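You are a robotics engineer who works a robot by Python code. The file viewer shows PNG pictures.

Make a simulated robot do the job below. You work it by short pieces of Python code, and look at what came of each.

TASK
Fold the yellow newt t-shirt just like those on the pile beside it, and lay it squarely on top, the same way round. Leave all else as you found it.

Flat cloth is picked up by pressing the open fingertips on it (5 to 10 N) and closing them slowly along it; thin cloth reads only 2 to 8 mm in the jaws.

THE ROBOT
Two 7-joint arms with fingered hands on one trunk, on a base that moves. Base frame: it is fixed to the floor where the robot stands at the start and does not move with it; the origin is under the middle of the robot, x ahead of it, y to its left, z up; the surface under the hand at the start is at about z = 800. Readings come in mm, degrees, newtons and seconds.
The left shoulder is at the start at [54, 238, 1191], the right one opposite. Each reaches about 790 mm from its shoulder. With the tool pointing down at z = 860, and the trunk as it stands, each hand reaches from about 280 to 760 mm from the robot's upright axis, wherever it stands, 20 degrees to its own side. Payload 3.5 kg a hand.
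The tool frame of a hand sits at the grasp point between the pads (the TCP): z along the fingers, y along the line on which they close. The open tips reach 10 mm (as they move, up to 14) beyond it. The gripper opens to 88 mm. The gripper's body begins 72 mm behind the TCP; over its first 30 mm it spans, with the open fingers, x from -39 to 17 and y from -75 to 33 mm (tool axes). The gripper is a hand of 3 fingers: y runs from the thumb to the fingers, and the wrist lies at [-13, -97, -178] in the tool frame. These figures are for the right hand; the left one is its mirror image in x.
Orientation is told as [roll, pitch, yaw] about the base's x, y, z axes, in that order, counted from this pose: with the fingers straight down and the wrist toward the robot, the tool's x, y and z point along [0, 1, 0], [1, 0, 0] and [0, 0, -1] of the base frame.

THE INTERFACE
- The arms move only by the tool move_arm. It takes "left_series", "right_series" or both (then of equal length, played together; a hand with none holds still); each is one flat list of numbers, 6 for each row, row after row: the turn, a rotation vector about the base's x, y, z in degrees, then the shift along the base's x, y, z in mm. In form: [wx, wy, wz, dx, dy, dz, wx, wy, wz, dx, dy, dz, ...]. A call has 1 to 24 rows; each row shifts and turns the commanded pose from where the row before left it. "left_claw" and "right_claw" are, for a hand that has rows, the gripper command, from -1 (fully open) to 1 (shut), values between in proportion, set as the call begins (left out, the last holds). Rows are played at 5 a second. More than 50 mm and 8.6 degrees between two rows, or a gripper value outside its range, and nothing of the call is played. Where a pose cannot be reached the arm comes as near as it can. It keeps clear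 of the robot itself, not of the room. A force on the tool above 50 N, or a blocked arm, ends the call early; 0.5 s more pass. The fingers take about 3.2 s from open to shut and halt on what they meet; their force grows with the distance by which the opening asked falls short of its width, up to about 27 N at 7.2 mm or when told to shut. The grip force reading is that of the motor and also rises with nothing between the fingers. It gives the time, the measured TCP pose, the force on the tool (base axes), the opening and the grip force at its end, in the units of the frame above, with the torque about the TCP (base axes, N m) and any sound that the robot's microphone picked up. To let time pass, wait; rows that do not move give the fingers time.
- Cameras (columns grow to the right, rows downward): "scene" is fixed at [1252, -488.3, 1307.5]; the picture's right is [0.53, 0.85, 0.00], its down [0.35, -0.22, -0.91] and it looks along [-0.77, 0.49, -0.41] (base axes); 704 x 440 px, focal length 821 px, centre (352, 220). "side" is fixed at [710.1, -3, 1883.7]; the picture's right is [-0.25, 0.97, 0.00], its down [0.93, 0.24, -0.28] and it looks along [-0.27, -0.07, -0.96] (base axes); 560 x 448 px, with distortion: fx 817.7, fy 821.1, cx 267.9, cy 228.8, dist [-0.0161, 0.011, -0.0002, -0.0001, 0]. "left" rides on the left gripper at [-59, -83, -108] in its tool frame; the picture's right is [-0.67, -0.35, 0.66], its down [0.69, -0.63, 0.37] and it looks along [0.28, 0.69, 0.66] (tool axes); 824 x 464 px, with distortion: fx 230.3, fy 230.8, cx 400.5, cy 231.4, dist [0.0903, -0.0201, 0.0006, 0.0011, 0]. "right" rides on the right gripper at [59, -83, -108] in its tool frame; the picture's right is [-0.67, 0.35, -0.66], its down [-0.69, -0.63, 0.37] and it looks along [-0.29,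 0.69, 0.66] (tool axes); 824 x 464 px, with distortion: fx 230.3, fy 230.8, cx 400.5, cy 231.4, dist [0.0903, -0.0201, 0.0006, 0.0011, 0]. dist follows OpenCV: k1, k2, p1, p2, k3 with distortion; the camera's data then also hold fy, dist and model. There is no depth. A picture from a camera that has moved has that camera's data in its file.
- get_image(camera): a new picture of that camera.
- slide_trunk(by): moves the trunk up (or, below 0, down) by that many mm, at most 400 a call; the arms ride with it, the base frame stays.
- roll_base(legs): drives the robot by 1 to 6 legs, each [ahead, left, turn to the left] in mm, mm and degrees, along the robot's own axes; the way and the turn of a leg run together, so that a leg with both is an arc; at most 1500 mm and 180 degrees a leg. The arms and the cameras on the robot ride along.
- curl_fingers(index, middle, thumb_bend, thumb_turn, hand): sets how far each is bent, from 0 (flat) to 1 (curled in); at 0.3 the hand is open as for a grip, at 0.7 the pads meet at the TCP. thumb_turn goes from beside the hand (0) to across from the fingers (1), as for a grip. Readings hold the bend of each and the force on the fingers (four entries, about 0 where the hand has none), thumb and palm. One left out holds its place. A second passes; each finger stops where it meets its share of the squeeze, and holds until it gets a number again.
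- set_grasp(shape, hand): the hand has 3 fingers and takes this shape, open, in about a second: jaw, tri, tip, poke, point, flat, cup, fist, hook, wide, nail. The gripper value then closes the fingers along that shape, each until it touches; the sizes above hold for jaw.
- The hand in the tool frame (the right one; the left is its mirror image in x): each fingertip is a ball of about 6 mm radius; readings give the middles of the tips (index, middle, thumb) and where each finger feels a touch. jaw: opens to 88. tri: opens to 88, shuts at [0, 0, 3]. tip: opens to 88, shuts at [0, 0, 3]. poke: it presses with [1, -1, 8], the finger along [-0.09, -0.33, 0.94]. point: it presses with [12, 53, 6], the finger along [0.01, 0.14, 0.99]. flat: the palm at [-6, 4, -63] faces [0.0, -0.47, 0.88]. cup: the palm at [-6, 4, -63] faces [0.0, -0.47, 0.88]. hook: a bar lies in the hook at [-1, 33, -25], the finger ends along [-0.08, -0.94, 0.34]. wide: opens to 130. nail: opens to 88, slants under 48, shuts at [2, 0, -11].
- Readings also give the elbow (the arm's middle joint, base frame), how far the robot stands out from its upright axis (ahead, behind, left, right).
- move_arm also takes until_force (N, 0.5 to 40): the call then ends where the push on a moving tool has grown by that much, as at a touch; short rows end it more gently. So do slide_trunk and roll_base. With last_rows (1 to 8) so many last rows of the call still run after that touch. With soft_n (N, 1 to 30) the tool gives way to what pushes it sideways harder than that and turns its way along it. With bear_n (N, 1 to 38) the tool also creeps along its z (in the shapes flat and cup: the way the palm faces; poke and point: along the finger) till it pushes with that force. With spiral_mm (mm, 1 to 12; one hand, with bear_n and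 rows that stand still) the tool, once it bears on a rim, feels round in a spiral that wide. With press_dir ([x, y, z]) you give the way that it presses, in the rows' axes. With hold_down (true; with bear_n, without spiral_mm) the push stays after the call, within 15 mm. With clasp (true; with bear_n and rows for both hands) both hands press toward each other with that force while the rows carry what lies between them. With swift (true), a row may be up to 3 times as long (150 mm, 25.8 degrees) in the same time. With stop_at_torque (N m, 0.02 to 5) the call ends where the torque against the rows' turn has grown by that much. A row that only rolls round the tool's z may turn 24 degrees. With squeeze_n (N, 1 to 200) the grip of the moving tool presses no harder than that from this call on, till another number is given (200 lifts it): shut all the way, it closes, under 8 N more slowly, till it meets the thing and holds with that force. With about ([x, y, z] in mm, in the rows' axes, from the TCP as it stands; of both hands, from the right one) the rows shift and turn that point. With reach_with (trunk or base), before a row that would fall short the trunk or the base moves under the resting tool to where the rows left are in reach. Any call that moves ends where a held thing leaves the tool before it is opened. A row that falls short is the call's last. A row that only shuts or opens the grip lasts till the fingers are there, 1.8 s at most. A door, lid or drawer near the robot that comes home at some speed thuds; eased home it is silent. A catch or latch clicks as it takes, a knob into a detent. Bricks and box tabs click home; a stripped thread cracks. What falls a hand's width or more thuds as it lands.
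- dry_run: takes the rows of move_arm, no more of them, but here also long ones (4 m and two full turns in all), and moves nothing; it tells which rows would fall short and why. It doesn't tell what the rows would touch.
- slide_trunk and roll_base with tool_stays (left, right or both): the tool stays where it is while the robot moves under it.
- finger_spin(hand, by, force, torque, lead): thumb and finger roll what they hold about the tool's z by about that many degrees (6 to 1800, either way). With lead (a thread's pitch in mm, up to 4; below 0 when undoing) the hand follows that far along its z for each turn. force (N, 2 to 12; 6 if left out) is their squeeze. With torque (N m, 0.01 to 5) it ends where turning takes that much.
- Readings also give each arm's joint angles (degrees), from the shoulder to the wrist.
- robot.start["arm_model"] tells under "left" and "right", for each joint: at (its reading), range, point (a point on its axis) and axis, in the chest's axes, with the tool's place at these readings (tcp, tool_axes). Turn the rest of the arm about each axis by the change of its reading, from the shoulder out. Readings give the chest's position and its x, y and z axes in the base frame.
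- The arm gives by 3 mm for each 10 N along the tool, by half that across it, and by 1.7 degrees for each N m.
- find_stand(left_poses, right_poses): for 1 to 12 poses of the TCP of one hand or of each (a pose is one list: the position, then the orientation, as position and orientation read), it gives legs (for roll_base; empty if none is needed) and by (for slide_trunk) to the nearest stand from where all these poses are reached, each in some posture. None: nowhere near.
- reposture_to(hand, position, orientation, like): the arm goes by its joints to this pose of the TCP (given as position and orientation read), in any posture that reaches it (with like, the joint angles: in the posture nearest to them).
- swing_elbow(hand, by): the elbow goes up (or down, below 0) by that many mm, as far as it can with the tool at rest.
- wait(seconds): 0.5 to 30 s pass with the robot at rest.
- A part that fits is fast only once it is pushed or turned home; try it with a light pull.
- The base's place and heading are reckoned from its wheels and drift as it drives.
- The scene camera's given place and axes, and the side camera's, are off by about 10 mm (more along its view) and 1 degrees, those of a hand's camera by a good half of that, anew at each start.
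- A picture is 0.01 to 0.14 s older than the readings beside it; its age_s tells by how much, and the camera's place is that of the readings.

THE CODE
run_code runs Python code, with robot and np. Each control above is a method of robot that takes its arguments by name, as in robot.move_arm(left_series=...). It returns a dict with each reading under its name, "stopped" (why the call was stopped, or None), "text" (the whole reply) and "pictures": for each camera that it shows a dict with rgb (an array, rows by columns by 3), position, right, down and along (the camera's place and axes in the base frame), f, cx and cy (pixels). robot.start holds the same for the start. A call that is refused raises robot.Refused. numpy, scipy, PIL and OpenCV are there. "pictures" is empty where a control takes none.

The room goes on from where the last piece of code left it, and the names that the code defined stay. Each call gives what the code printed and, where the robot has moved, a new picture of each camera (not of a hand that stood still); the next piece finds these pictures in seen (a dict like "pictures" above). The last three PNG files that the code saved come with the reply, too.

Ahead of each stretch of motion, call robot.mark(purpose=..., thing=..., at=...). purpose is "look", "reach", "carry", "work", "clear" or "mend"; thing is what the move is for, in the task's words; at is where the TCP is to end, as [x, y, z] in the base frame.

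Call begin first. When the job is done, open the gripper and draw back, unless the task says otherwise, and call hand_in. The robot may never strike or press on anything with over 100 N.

Request:
begin()

```text
The code runs in /workdir/runs/start0.
time_s: 0.0
left_position: [521.9, 106.9, 1025.5]
left_orientation: [-0.1, -0.1, 0.2]
left_contact_force: [0.0, 0.0, 0.0]
left_wrist_torque: [0.0, 0.0, 0.0]
left_finger_gap: 87.8
left_grasp_force: 0.1
left_shape: jaw
left_bend: [0.3, 0.3, 0.3, 0.97]
left_finger forces: [0.0, 0.0, 0.0, 0.1, 0.0, 0.0]
left_fingertips: [[-5.0, 49.3, 2.1], [8.2, 49.9, 3.5], [-0.2, -50.2, 1.6]]
left_joint angles: [47.5, -14.2, 5.1, 109.4, 35.3, -142.2, 57.1]
left_elbow: [245.0, 136.0, 980.0]
right_position: [394.6, -217.6, 935.6]
right_orientation: [0.0, 0.1, 0.0]
right_contact_force: [0.0, 0.0, 0.0]
right_wrist_torque: [0.0, 0.0, 0.0]
right_finger_gap: 87.8
right_grasp_force: 0.0
right_shape: jaw
right_bend: [0.3, 0.3, 0.3, 0.97]
right_finger forces: [0.0, 0.1, 0.0, 0.0, 0.1, 0.0]
right_fingertips: [[5.5, 49.8, 2.4], [-8.6, 49.4, 3.1], [0.3, -50.3, 1.2]]
right_joint angles: [14.8, -8.5, 5.9, 138.7, 46.4, -140.0, 45.8]
right_elbow: [114.0, -194.0, 895.9]
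trunk travel left (down, up): [-265.0, 189.0]
robot x, y, heading: [-1.5, -1.1, -0.0]
stands out: [590.0, 250.0, 320.0, 300.0]
chest position: [1.8, -0.4, 1189.1]
chest axes: [[0.9951, 0.0, -0.0985], [0.0, 1.0, 0.0004], [0.0985, -0.0004, 0.9951]]
at 0 s; pictures: scene, right, left, side
```

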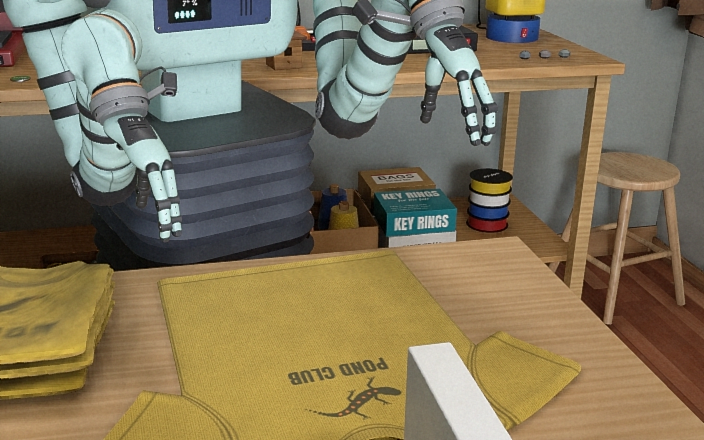

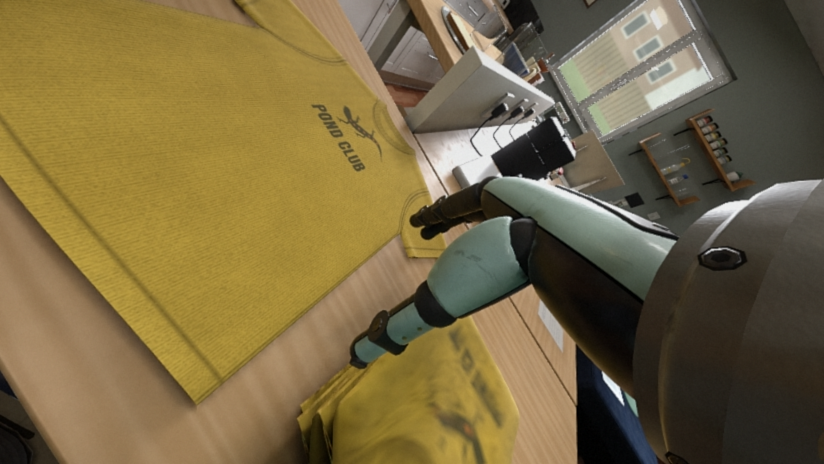

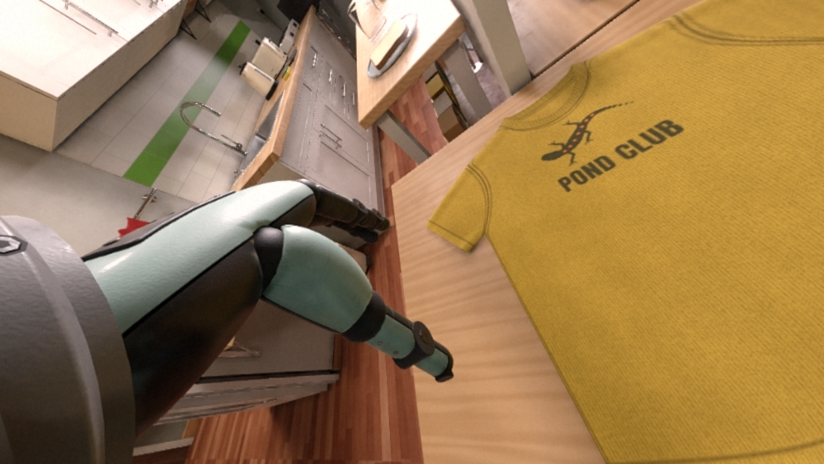

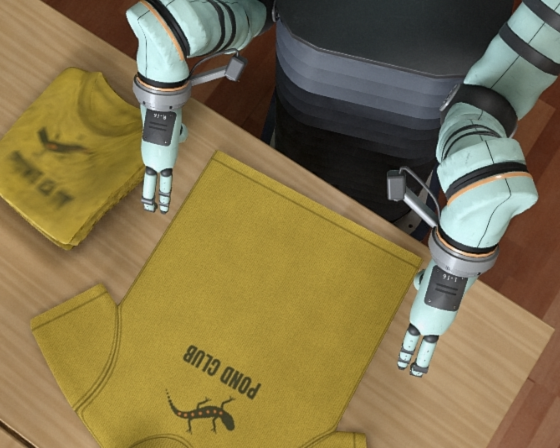

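```python
import numpy as np, cv2
from PIL import Image
print(robot.start.keys())
P=robot.start['pictures']
for k,v in P.items():
    print(k,{a:(b if a!='rgb' else b.shape) for a,b in v.items()})
print(robot.start['arm_model'])
Image.fromarray(P['side']['rgb']).resize((1680,1344),Image.LANCZOS).save('side3.png')
Image.fromarray(P['scene']['rgb']).resize((1760,1100),Image.LANCZOS).save('scene3.png')
Image.fromarray(P['right']['rgb']).resize((1648,928),Image.LANCZOS).save('right3.png')
```

```text
dict_keys(['stopped', 'text', 'time_s', 'left_position', 'left_orientation', 'left_contact_force', 'left_wrist_torque', 'left_finger_gap', 'left_grasp_force', 'left_shape', 'left_bend', 'left_finger forces', 'left_fingertips', 'left_joint angles', 'left_elbow', 'right_position', 'right_orientation', 'right_contact_force', 'right_wrist_torque', 'right_finger_gap', 'right_grasp_force', 'right_shape', 'right_bend', 'right_finger forces', 'right_fingertips', 'right_joint angles', 'right_elbow', 'trunk travel left (down, up)', 'robot x, y, heading', 'stands out', 'chest position', 'chest axes', 'pictures', 'arm_model'])
scene {'position': array([1252. , -488.3, 1307.5]), 'right': array([0.5319, 0.8468, 0.    ]), 'down': array([ 0.3466, -0.2177, -0.9124]), 'along': array([-0.7726,  0.4853, -0.4093]), 'f': 821.1, 'cx': 352.0, 'cy': 220.0, 'age_s': 0.087, 'rgb': (440, 704, 3)}
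right {'position': array([ 311. , -158.3, 1043.5]), 'right': array([ 0.3495, -0.6699,  0.6551]), 'down': array([-0.6305, -0.6853, -0.3644]), 'along': array([ 0.6931, -0.2857, -0.6618]), 'f': 230.3, 'cx': 400.5, 'cy': 231.4, 'fy': 230.8, 'dist': array([ 0.0903, -0.0201,  0.0006,  0.0011,  0.    ]), 'model': 'radial', 'age_s': 0.04, 'rgb': (464, 824, 3)}
left {'position': array([ 439.1,   47.1, 1133.6]), 'right': array([-0.3463, -0.6729, -0.6537]), 'down': array([-0.631 ,  0.6827, -0.3686]), 'along': array([ 0.6943,  0.2847, -0.661 ]), 'f': 230.3, 'cx': 400.5, 'cy': 231.4, 'fy': 230.8, 'dist': array([ 0.0903, -0.0201,  0.0006,  0.0011,  0.    ]), 'model': 'radial', 'age_s': 0.025, 'rgb': (464, 824, 3)}
side {'position': array([ 710.1,   -3. , 1883.7]), 'right': array([-0.2497,  0.9683,  0.    ]), 'down': array([ 0.9289,  0.2395, -0.2823]), 'along': array([-0.2734, -0.0705, -0.9593]), 'f': 817.7, 'cx': 267.9, 'cy': 228.8, 'fy': 821.1, 'dist': array([-0.0161,  0.011 , -0.0002, -0.0001,  0.    ]), 'model': 'radial', 'age_s': 0.084, 'rgb': (448, 560, 3)}
{'left': {'at': [47.52, -14.19, 5.05, 109.37, 35.32, -142.2, 57.07], 'range': [[-66.0, 170.0], [-23.0, 147.0], [-147.0, 147.0], [2.0, 144.0], [-164.0, 164.0], [-164.0, 164.0], [-172.0, 172.0]], 'point': [[37.2, 173.5, 0.9], [51.9, 238.9, 7.1], [108.9, 209.4, -56.4], [262.3, 136.4, -184.5], [327.9, 124.4, -115.6], [416.5, 120.6, 57.4], [453.9, 120.6, 17.1]], 'axis': [[0.0006, -0.9555, -0.2952], [0.6737, -0.2177, 0.7062], [-0.6312, 0.3274, 0.7031], [-0.3235, -0.9351, 0.145], [-0.4556, 0.0196, -0.89], [-0.8716, -0.4736, -0.1262], [-0.6803, 0.0006, 0.733]], 'slides': [False, False, False, False, False, False, False], 'tcp': [531.1, 107.7, -109.5], 'tool_axes': [[-0.0027, 1.0, -0.0034], [0.9948, 0.0031, 0.1022], [0.1022, -0.0031, -0.9948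]]}, 'right': {'at': [14.78, -8.52, 5.9, 138.69, 46.42, -140.03, 45.77], 'range': [[-66.0, 170.0], [-23.0, 147.0], [-147.0, 147.0], [2.0, 144.0], [-164.0, 164.0], [-164.0, 164.0], [-172.0, 172.0]], 'point': [[37.2, -172.6, 1.1], [42.2, -239.8, 1.7], [63.2, -225.6, -85.0], [140.2, -193.3, -280.7], [208.5, -203.3, -214.1], [299.5, -229.5, -44.3], [336.8, -229.5, -84.7]], 'axis': [[-0.0007, -0.9552, 0.2959], [-0.9664, -0.0754, -0.2458], [0.232, 0.1566, -0.96], [0.011, -0.9873, -0.1584], [0.4678, -0.1349, 0.8734], [0.795, -0.6043, 0.0535], [0.6782, -0.0005, -0.7349]], 'slides': [False, False, False, False, False, False, False], 'tcp': [413.5, -216.9, -211.6], 'tool_axes': [[0.0003, 1.0, -0.0004], [0.9951, -0.0003, 0.0994], [0.0994, -0.0004, -0.9951]]}}
at 0 s; pictures: side3.png, scene3.png, right3.png
```

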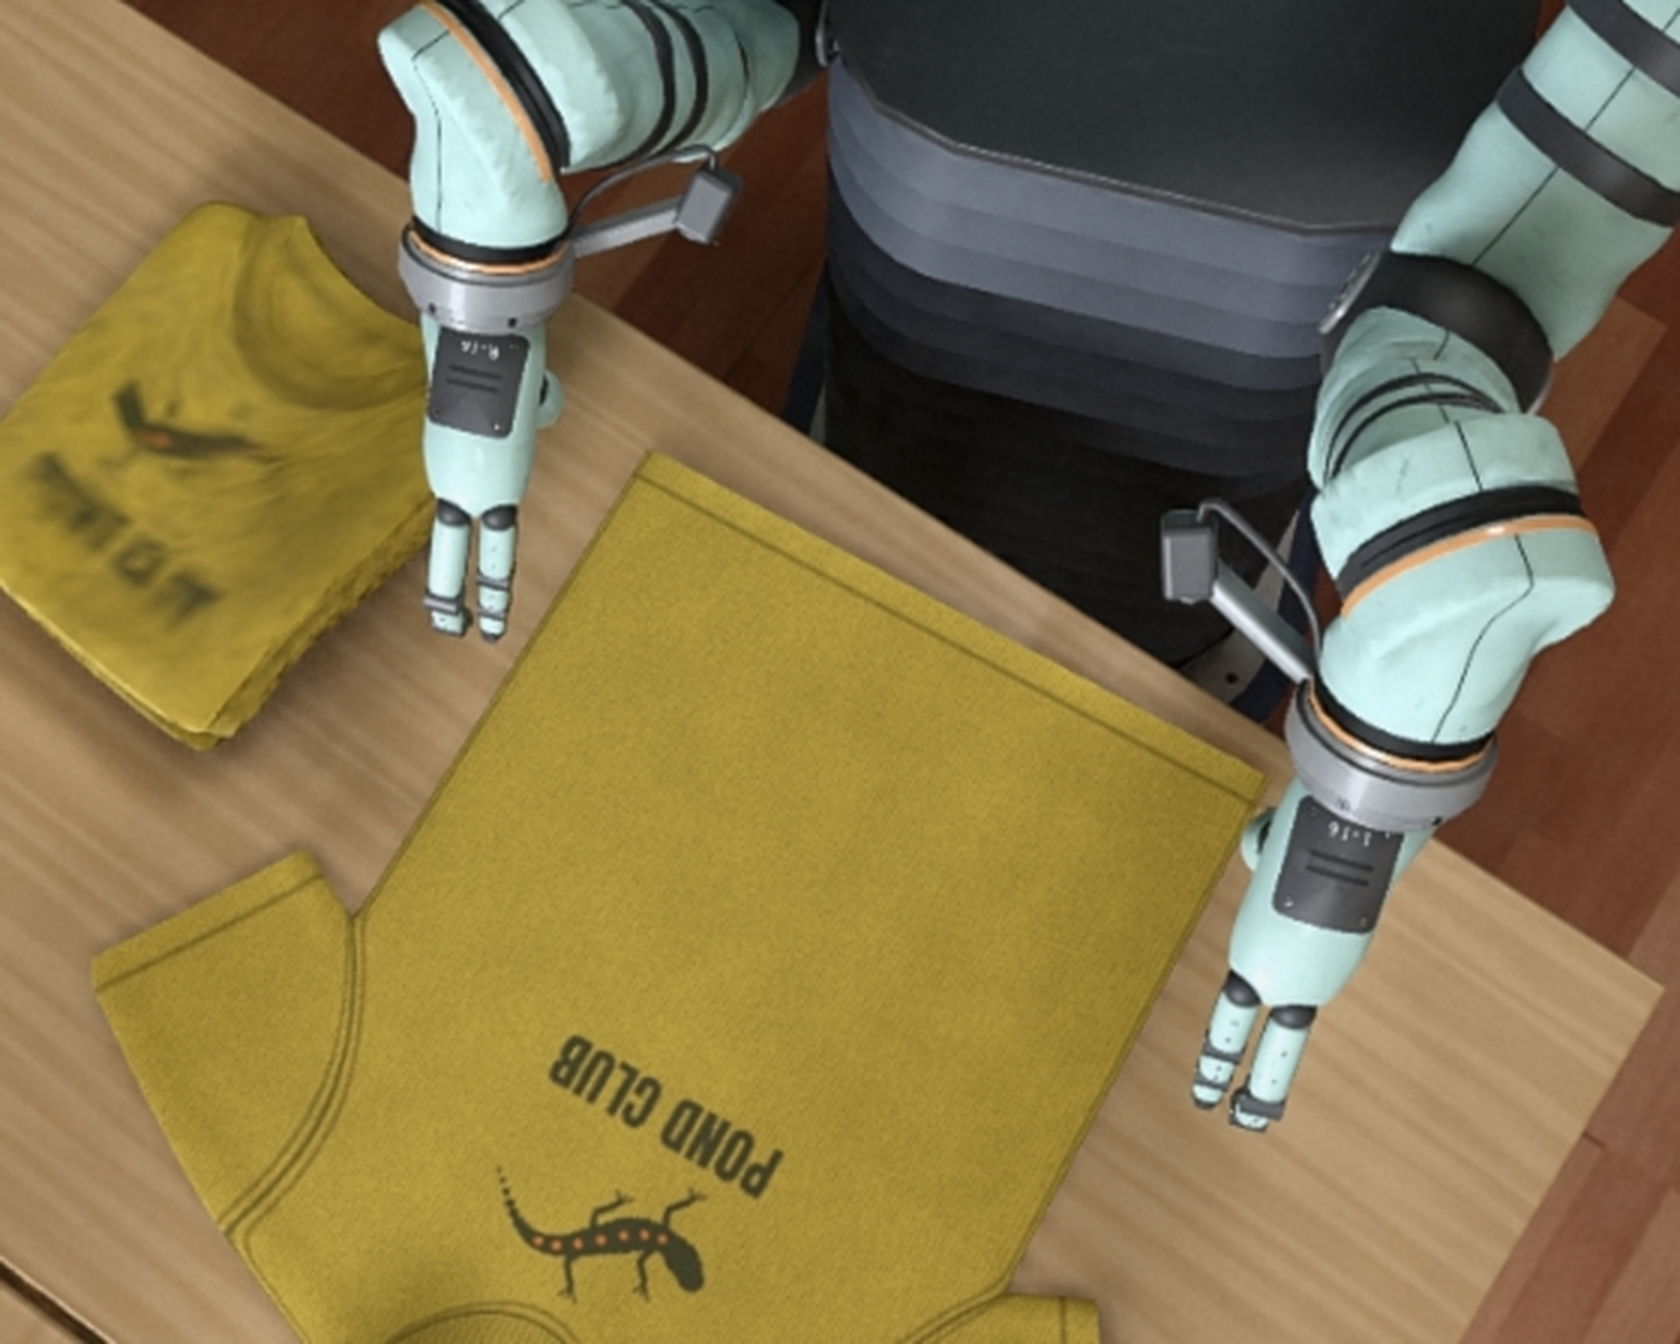

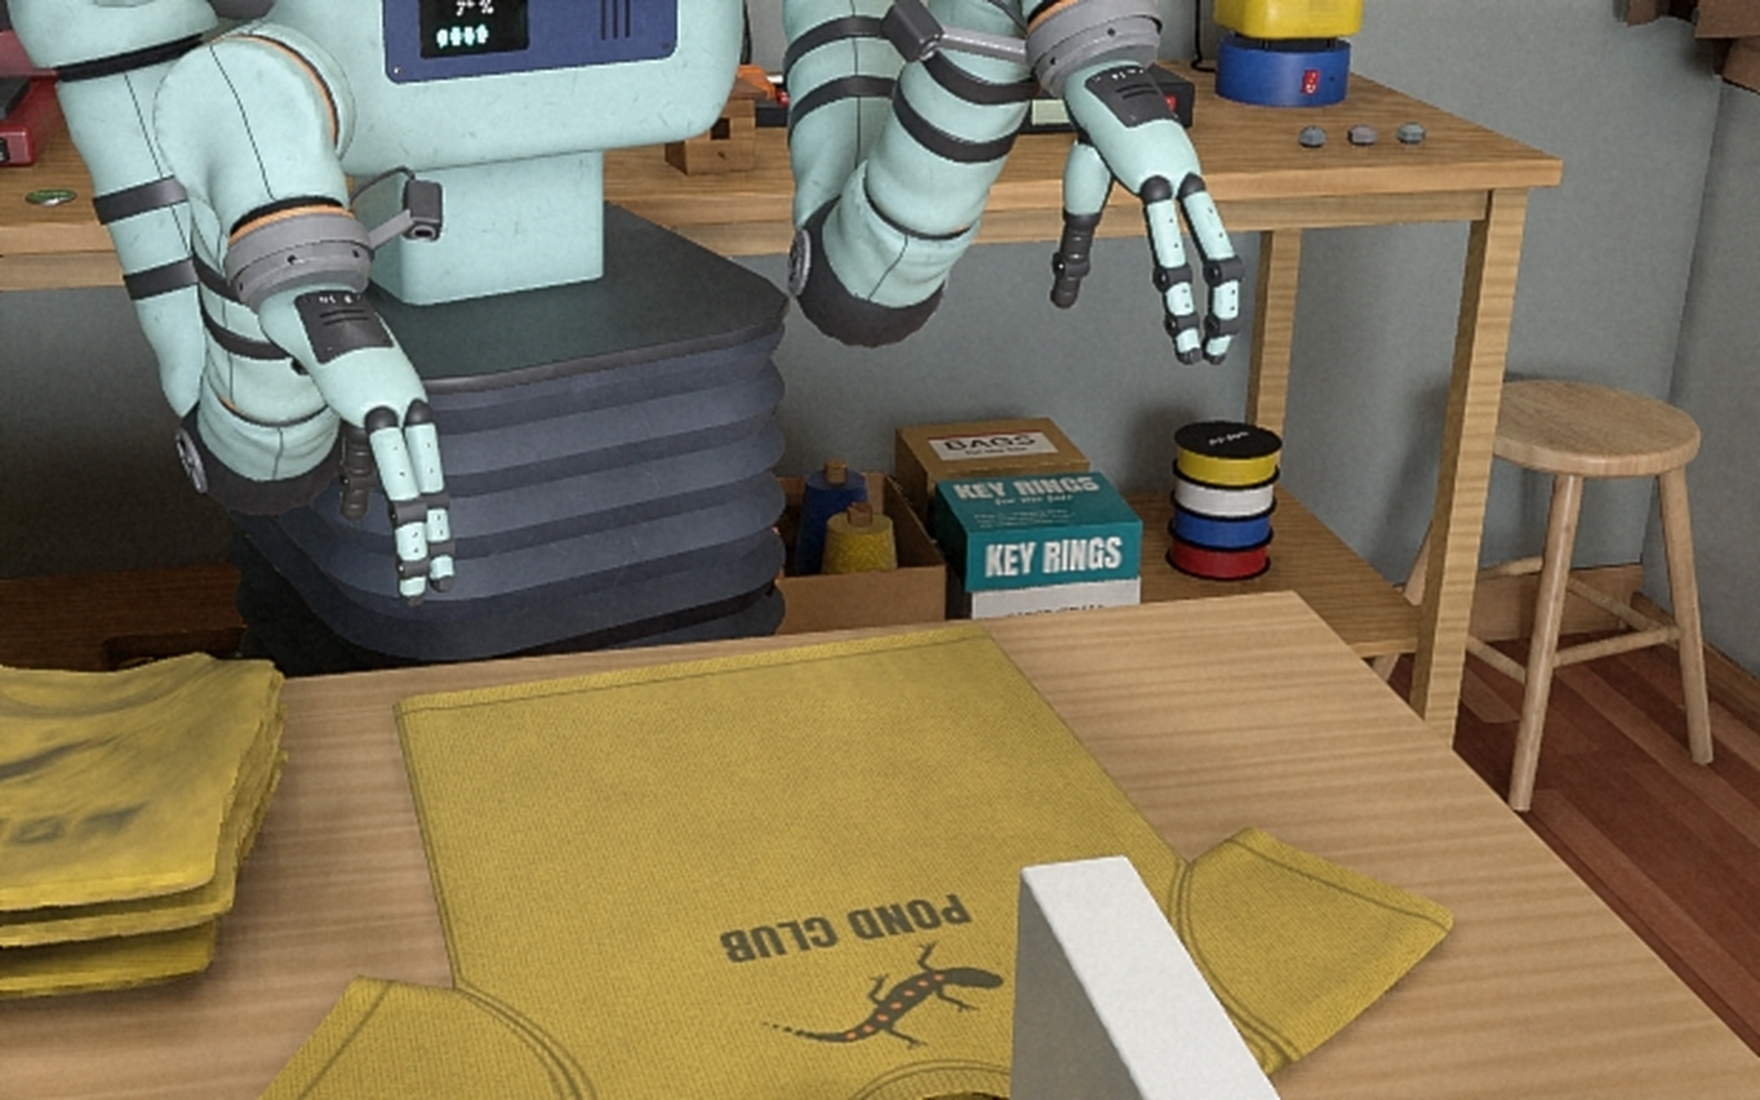

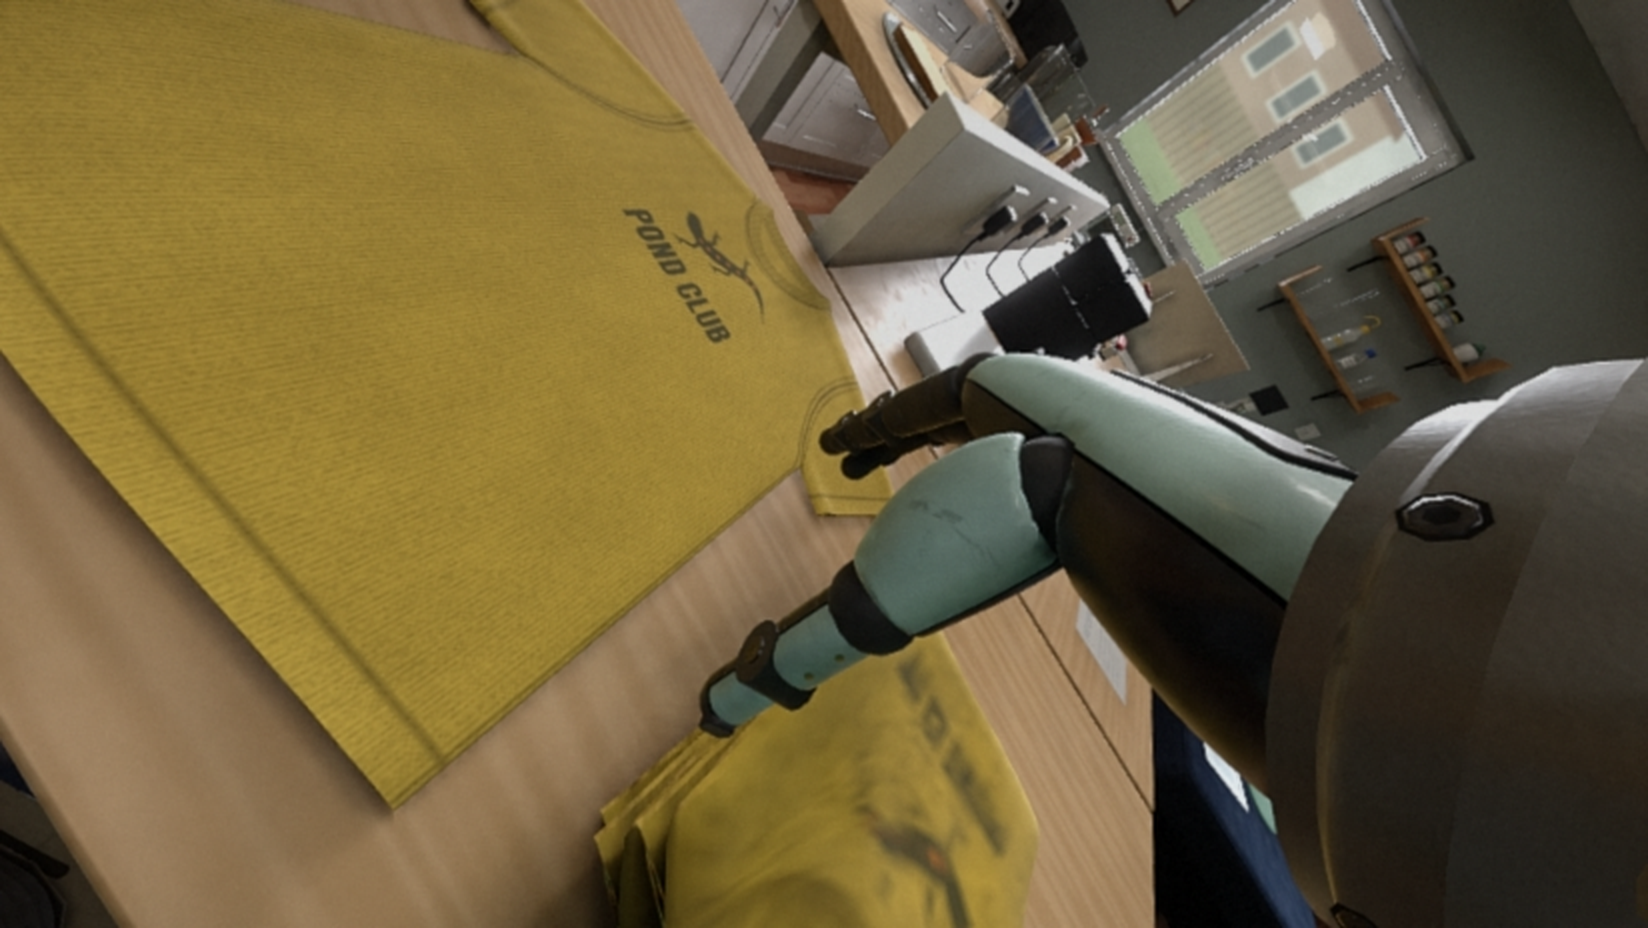

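```python
from PIL import ImageDraw
def proj(c,X):
    X=np.asarray(X,float); d=X-c['position']
    x=d@c['right']; y=d@c['down']; z=d@c['along']
    z=np.where(z<1,np.nan,z)
    a=x/z;b=y/z
    if 'dist' in c:
        k1,k2,p1,p2,k3=c['dist']; r2=a*a+b*b
        r2=np.where(r2>4.5,np.nan,r2)
        s=1+k1*r2+k2*r2*r2+k3*r2**3
        a,b=a*s+2*p1*a*b+p2*(r2+2*a*a), b*s+p1*(r2+2*b*b)+2*p2*a*b
    return np.stack([c['cx']+c['f']*a, c['cy']+c.get('fy',c['f'])*b],-1)
def ray(c,u,v):
    K=np.array([[c['f'],0,c['cx']],[0,c.get('fy',c['f']),c['cy']],[0,0,1]])
    p=cv2.undistortPointsIter(np.array([[[u,v]]],float),K,np.array(c.get('dist',np.zeros(5)),float),None,None,(3,100,1e-9))[0,0]
    d=p[0]*c['right']+p[1]*c['down']+c['along']
    return d/np.linalg.norm(d)
def hit(c,u,v,z=800):
    d=ray(c,u,v); return c['position']+d*(z-c['position'][2])/d[2]
def tri(obs):
    A=np.zeros((3,3));b=np.zeros(3)
    for c,u,v in obs:
        d=ray(c,u,v);M=np.eye(3)-np.outer(d,d);A+=M;b+=M@c['position']
    X=np.linalg.solve(A,b)
    return X,[float(np.linalg.norm(np.cross(X-c['position'],ray(c,u,v)))) for c,u,v in obs]
def top(c,z=800,xr=(150,1050),yr=(-650,450),s=1.2,name=None,grid=100):
    xs=np.arange(xr[1],xr[0],-1/s); ys=np.arange(yr[1],yr[0],-1/s)
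    Y,X=np.meshgrid(ys,xs)
    uv=np.nan_to_num(proj(c,np.stack([X,Y,np.full_like(X,z)],-1)),nan=-10).astype(np.float32)
    im=cv2.remap(c['rgb'],uv[...,0],uv[...,1],cv2.INTER_CUBIC)
    im=Image.fromarray(im);d=ImageDraw.Draw(im,'RGBA')
    if grid:
      for x in range(int(np.ceil(xr[0]/grid)*grid),xr[1],grid):
        d.line([(0,(xr[1]-x)*s),(im.width,(xr[1]-x)*s)],fill=(0,255,255,90));d.text((2,(xr[1]-x)*s),str(x),fill=(255,255,255))
      for y in range(int(np.ceil(yr[0]/grid)*grid),yr[1],grid):
        d.line([((yr[1]-y)*s,0),((yr[1]-y)*s,im.height)],fill=(0,255,255,90));d.text(((yr[1]-y)*s,2),str(y),fill=(255,255,255))
    if name: im.save(name)
    return im
top(P['side'],name='t_side.png');top(P['left'],name='t_left.png');top(P['right'],name='t_right.png')
```

```text
at 0 s; pictures: t_side.png, t_left.png, t_right.png
```

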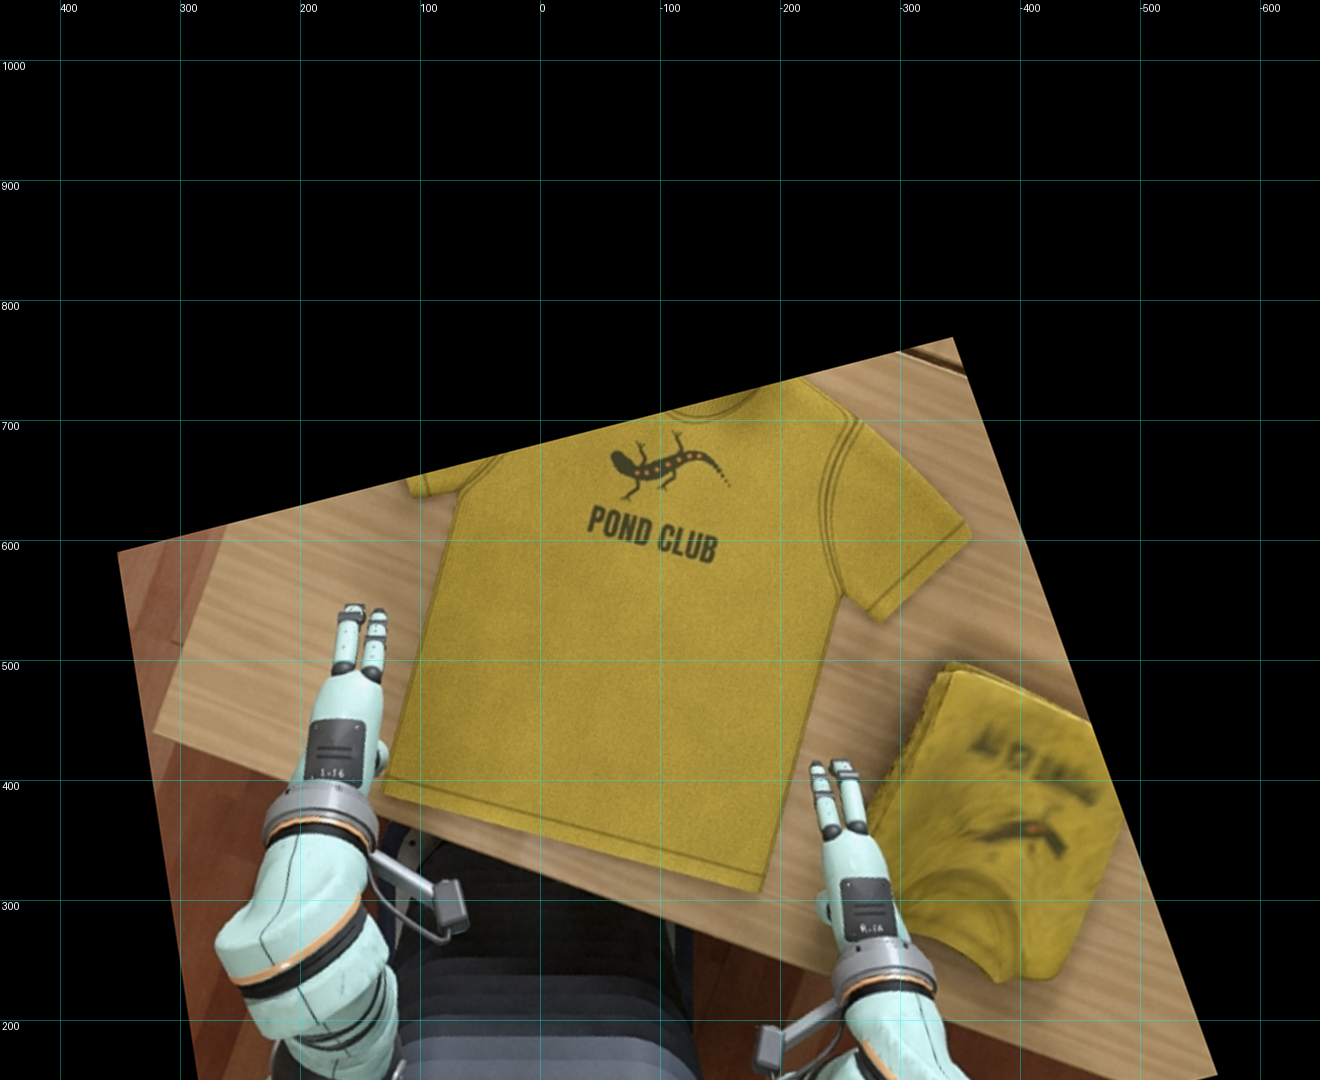

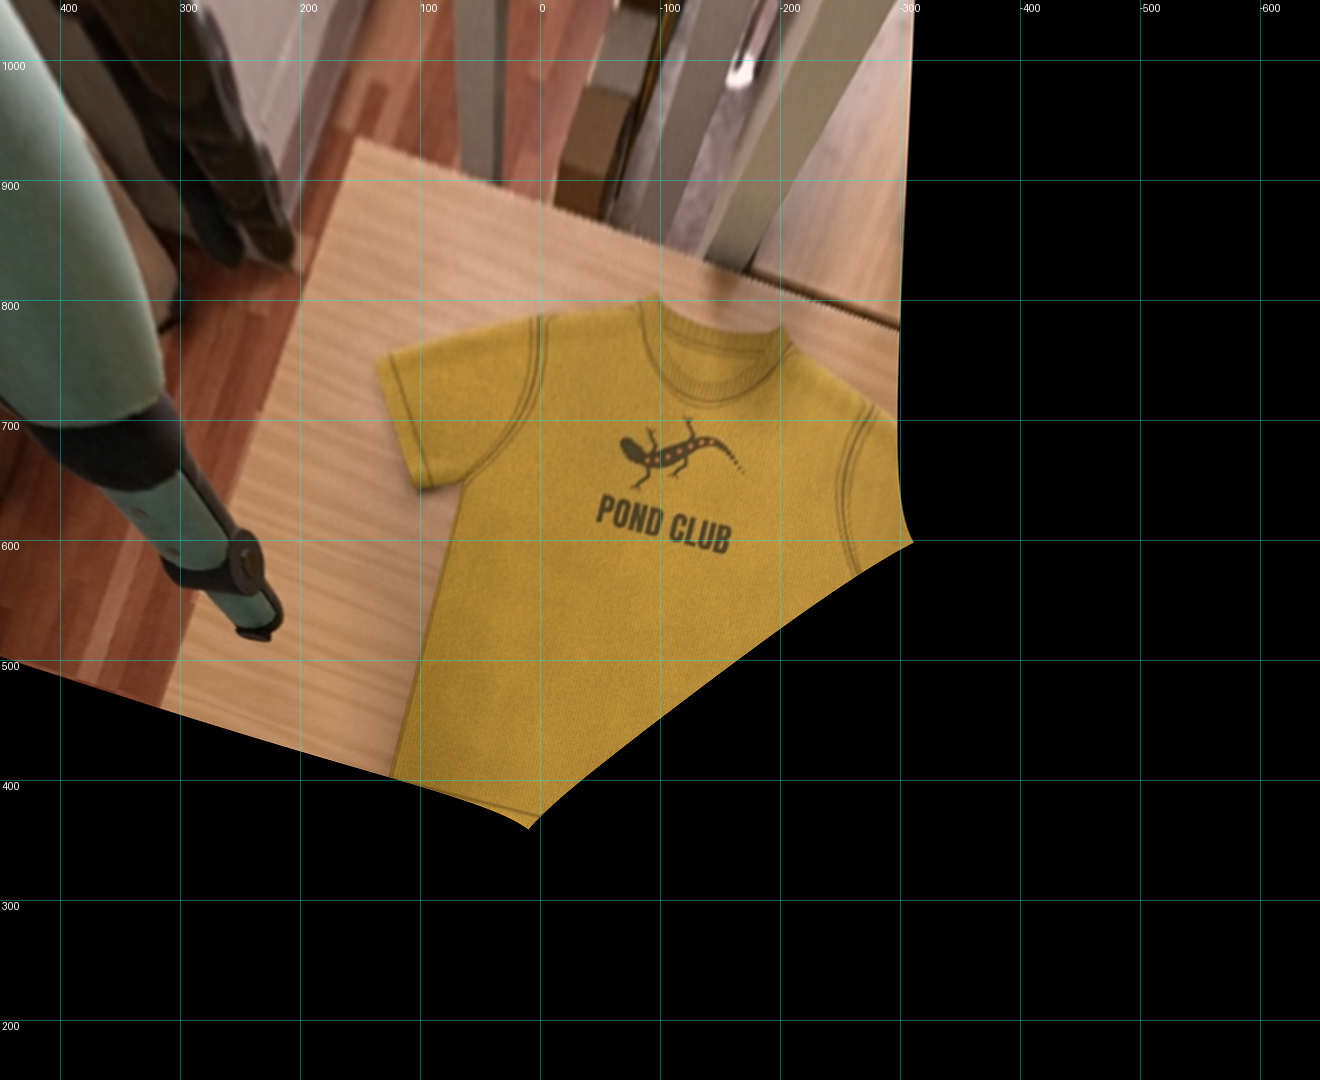

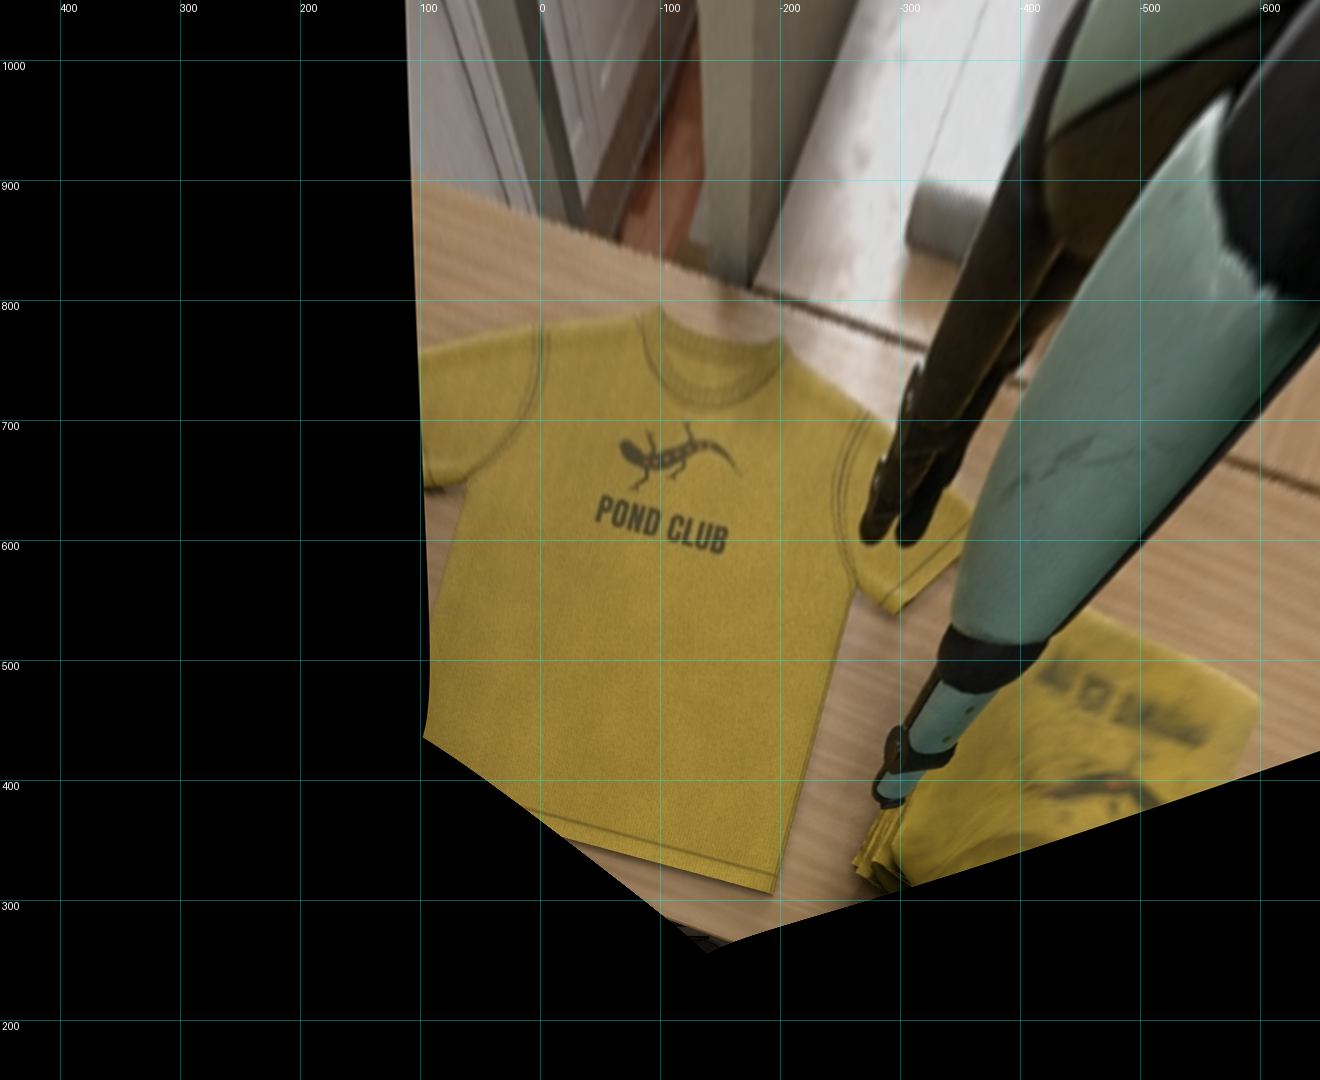

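```python
def avg(cam,n=6):
    ims=[];c=None
    for i in range(n):
        r=robot.get_image(camera=cam)
        c=r['pictures'][cam]; ims.append(c['rgb'].astype(float))
    c=dict(c); c['rgb']=np.clip(np.mean(ims,0),0,255).astype(np.uint8); return c
A={k:avg(k) for k in ['side','scene','right','left']}
def crop(c,box,s,name,g=1.0):
    im=Image.fromarray(c['rgb']).crop(box)
    im=im.resize((int(im.width*s),int(im.height*s)),Image.BICUBIC)
    if g!=1: im=Image.fromarray((255*(np.asarray(im)/255.)**g).astype(np.uint8))
    im.save(name)
crop(A['side'],(0,50,170,260),6,'c1.png')
crop(A['scene'],(0,240,160,420),7,'c2.png')
crop(A['right'],(280,300,540,464),6,'c3.png',0.75)
```

```text
at 0 s; pictures: c1.png, c2.png, c3.png
```

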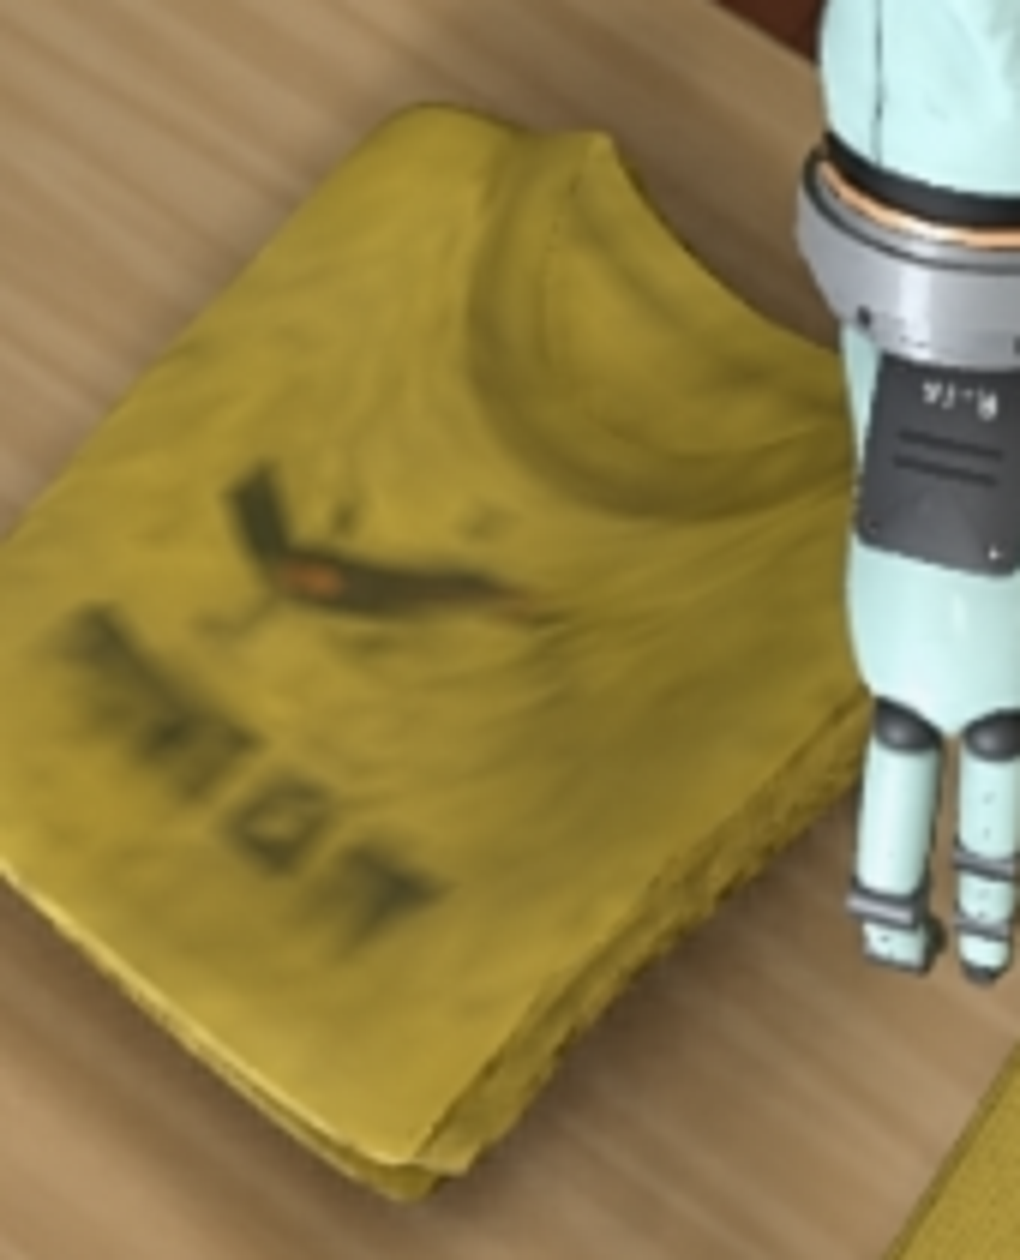

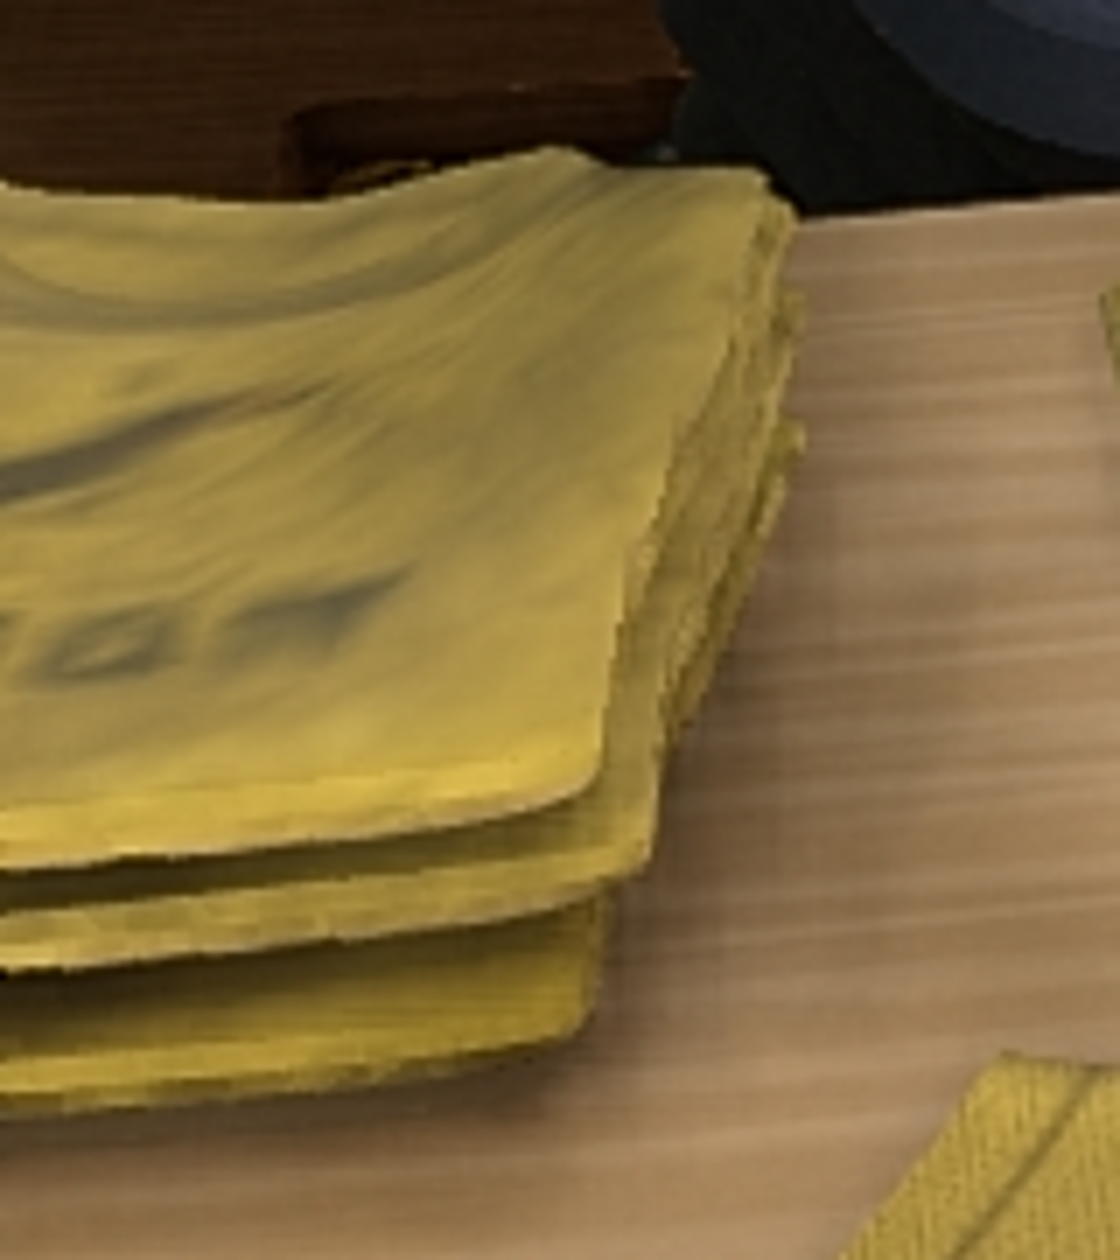

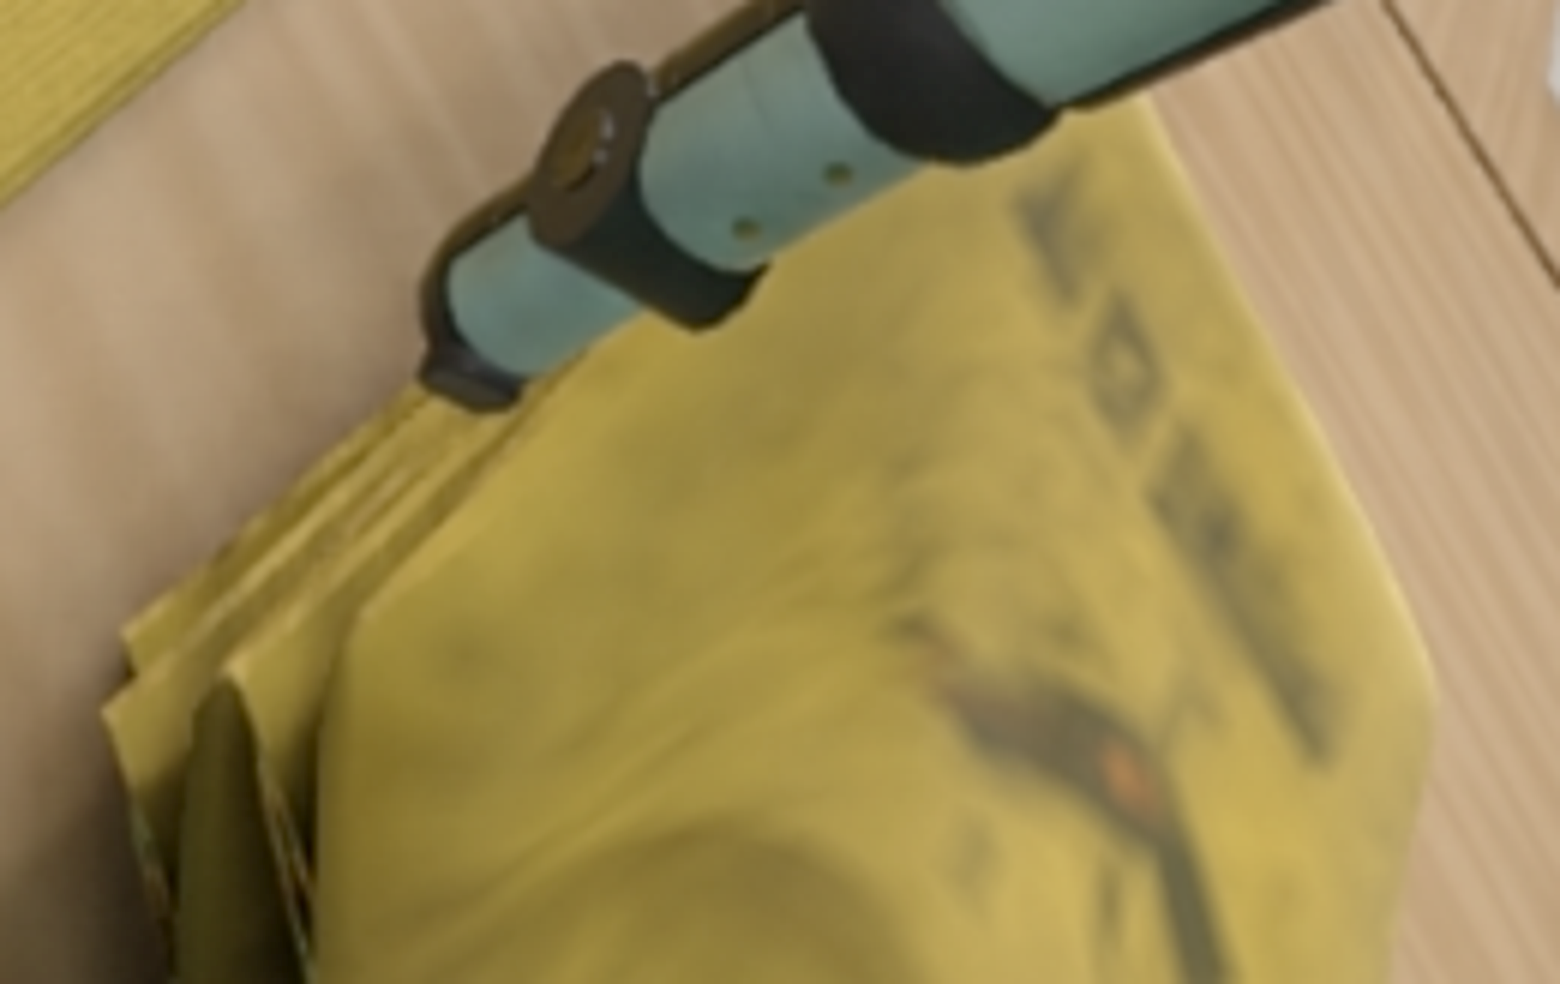

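```python
crop(A['scene'],(320,395,440,440),10,'c1.png',0.8)
crop(A['left'],(410,40,640,270),5,'c2.png',0.8)
crop(A['right'],(340,70,470,270),6,'c3.png',0.8)
for L,R in [([[790,-60,803,0,0,0]],[[370,50,803,0,0,0]]),([[340,-110,803,0,0,0]],[[735,-230,803,0,0,0]]),([[390,110,803,0,0,0]],[[320,-180,803,0,0,0]]),([[775,0,803,0,0,0]],[[705,-260,803,0,0,0]]),([[340,-110,803,0,0,-105]],[[735,-230,803,0,0,75]])]:
    try:
        r=robot.find_stand(left_poses=L,right_poses=R); print(L,R,r['text'])
    except Exception as e: print(e)
```

```text
[[790, -60, 803, 0, 0, 0]] [[370, 50, 803, 0, 0, 0]] legs: [[150.0, 150.0, 0.0], [0.0, 0.0, -60.0]]
by: 0.0
[[340, -110, 803, 0, 0, 0]] [[735, -230, 803, 0, 0, 0]] legs: [[75.0, -150.0, 0.0], [0.0, 0.0, 15.0]]
by: -100.0
[[390, 110, 803, 0, 0, 0]] [[320, -180, 803, 0, 0, 0]] legs: []
by: 0.0
[[775, 0, 803, 0, 0, 0]] [[705, -260, 803, 0, 0, 0]] legs: [[150.0, -75.0, 0.0]]
by: -100.0
[[340, -110, 803, 0, 0, -105]] [[735, -230, 803, 0, 0, 75]] legs: [[150.0, -75.0, 0.0], [0.0, 0.0, 15.0]]
by: -100.0
at 0 s; pictures: scene, side, c1.png, c2.png, c3.png
```

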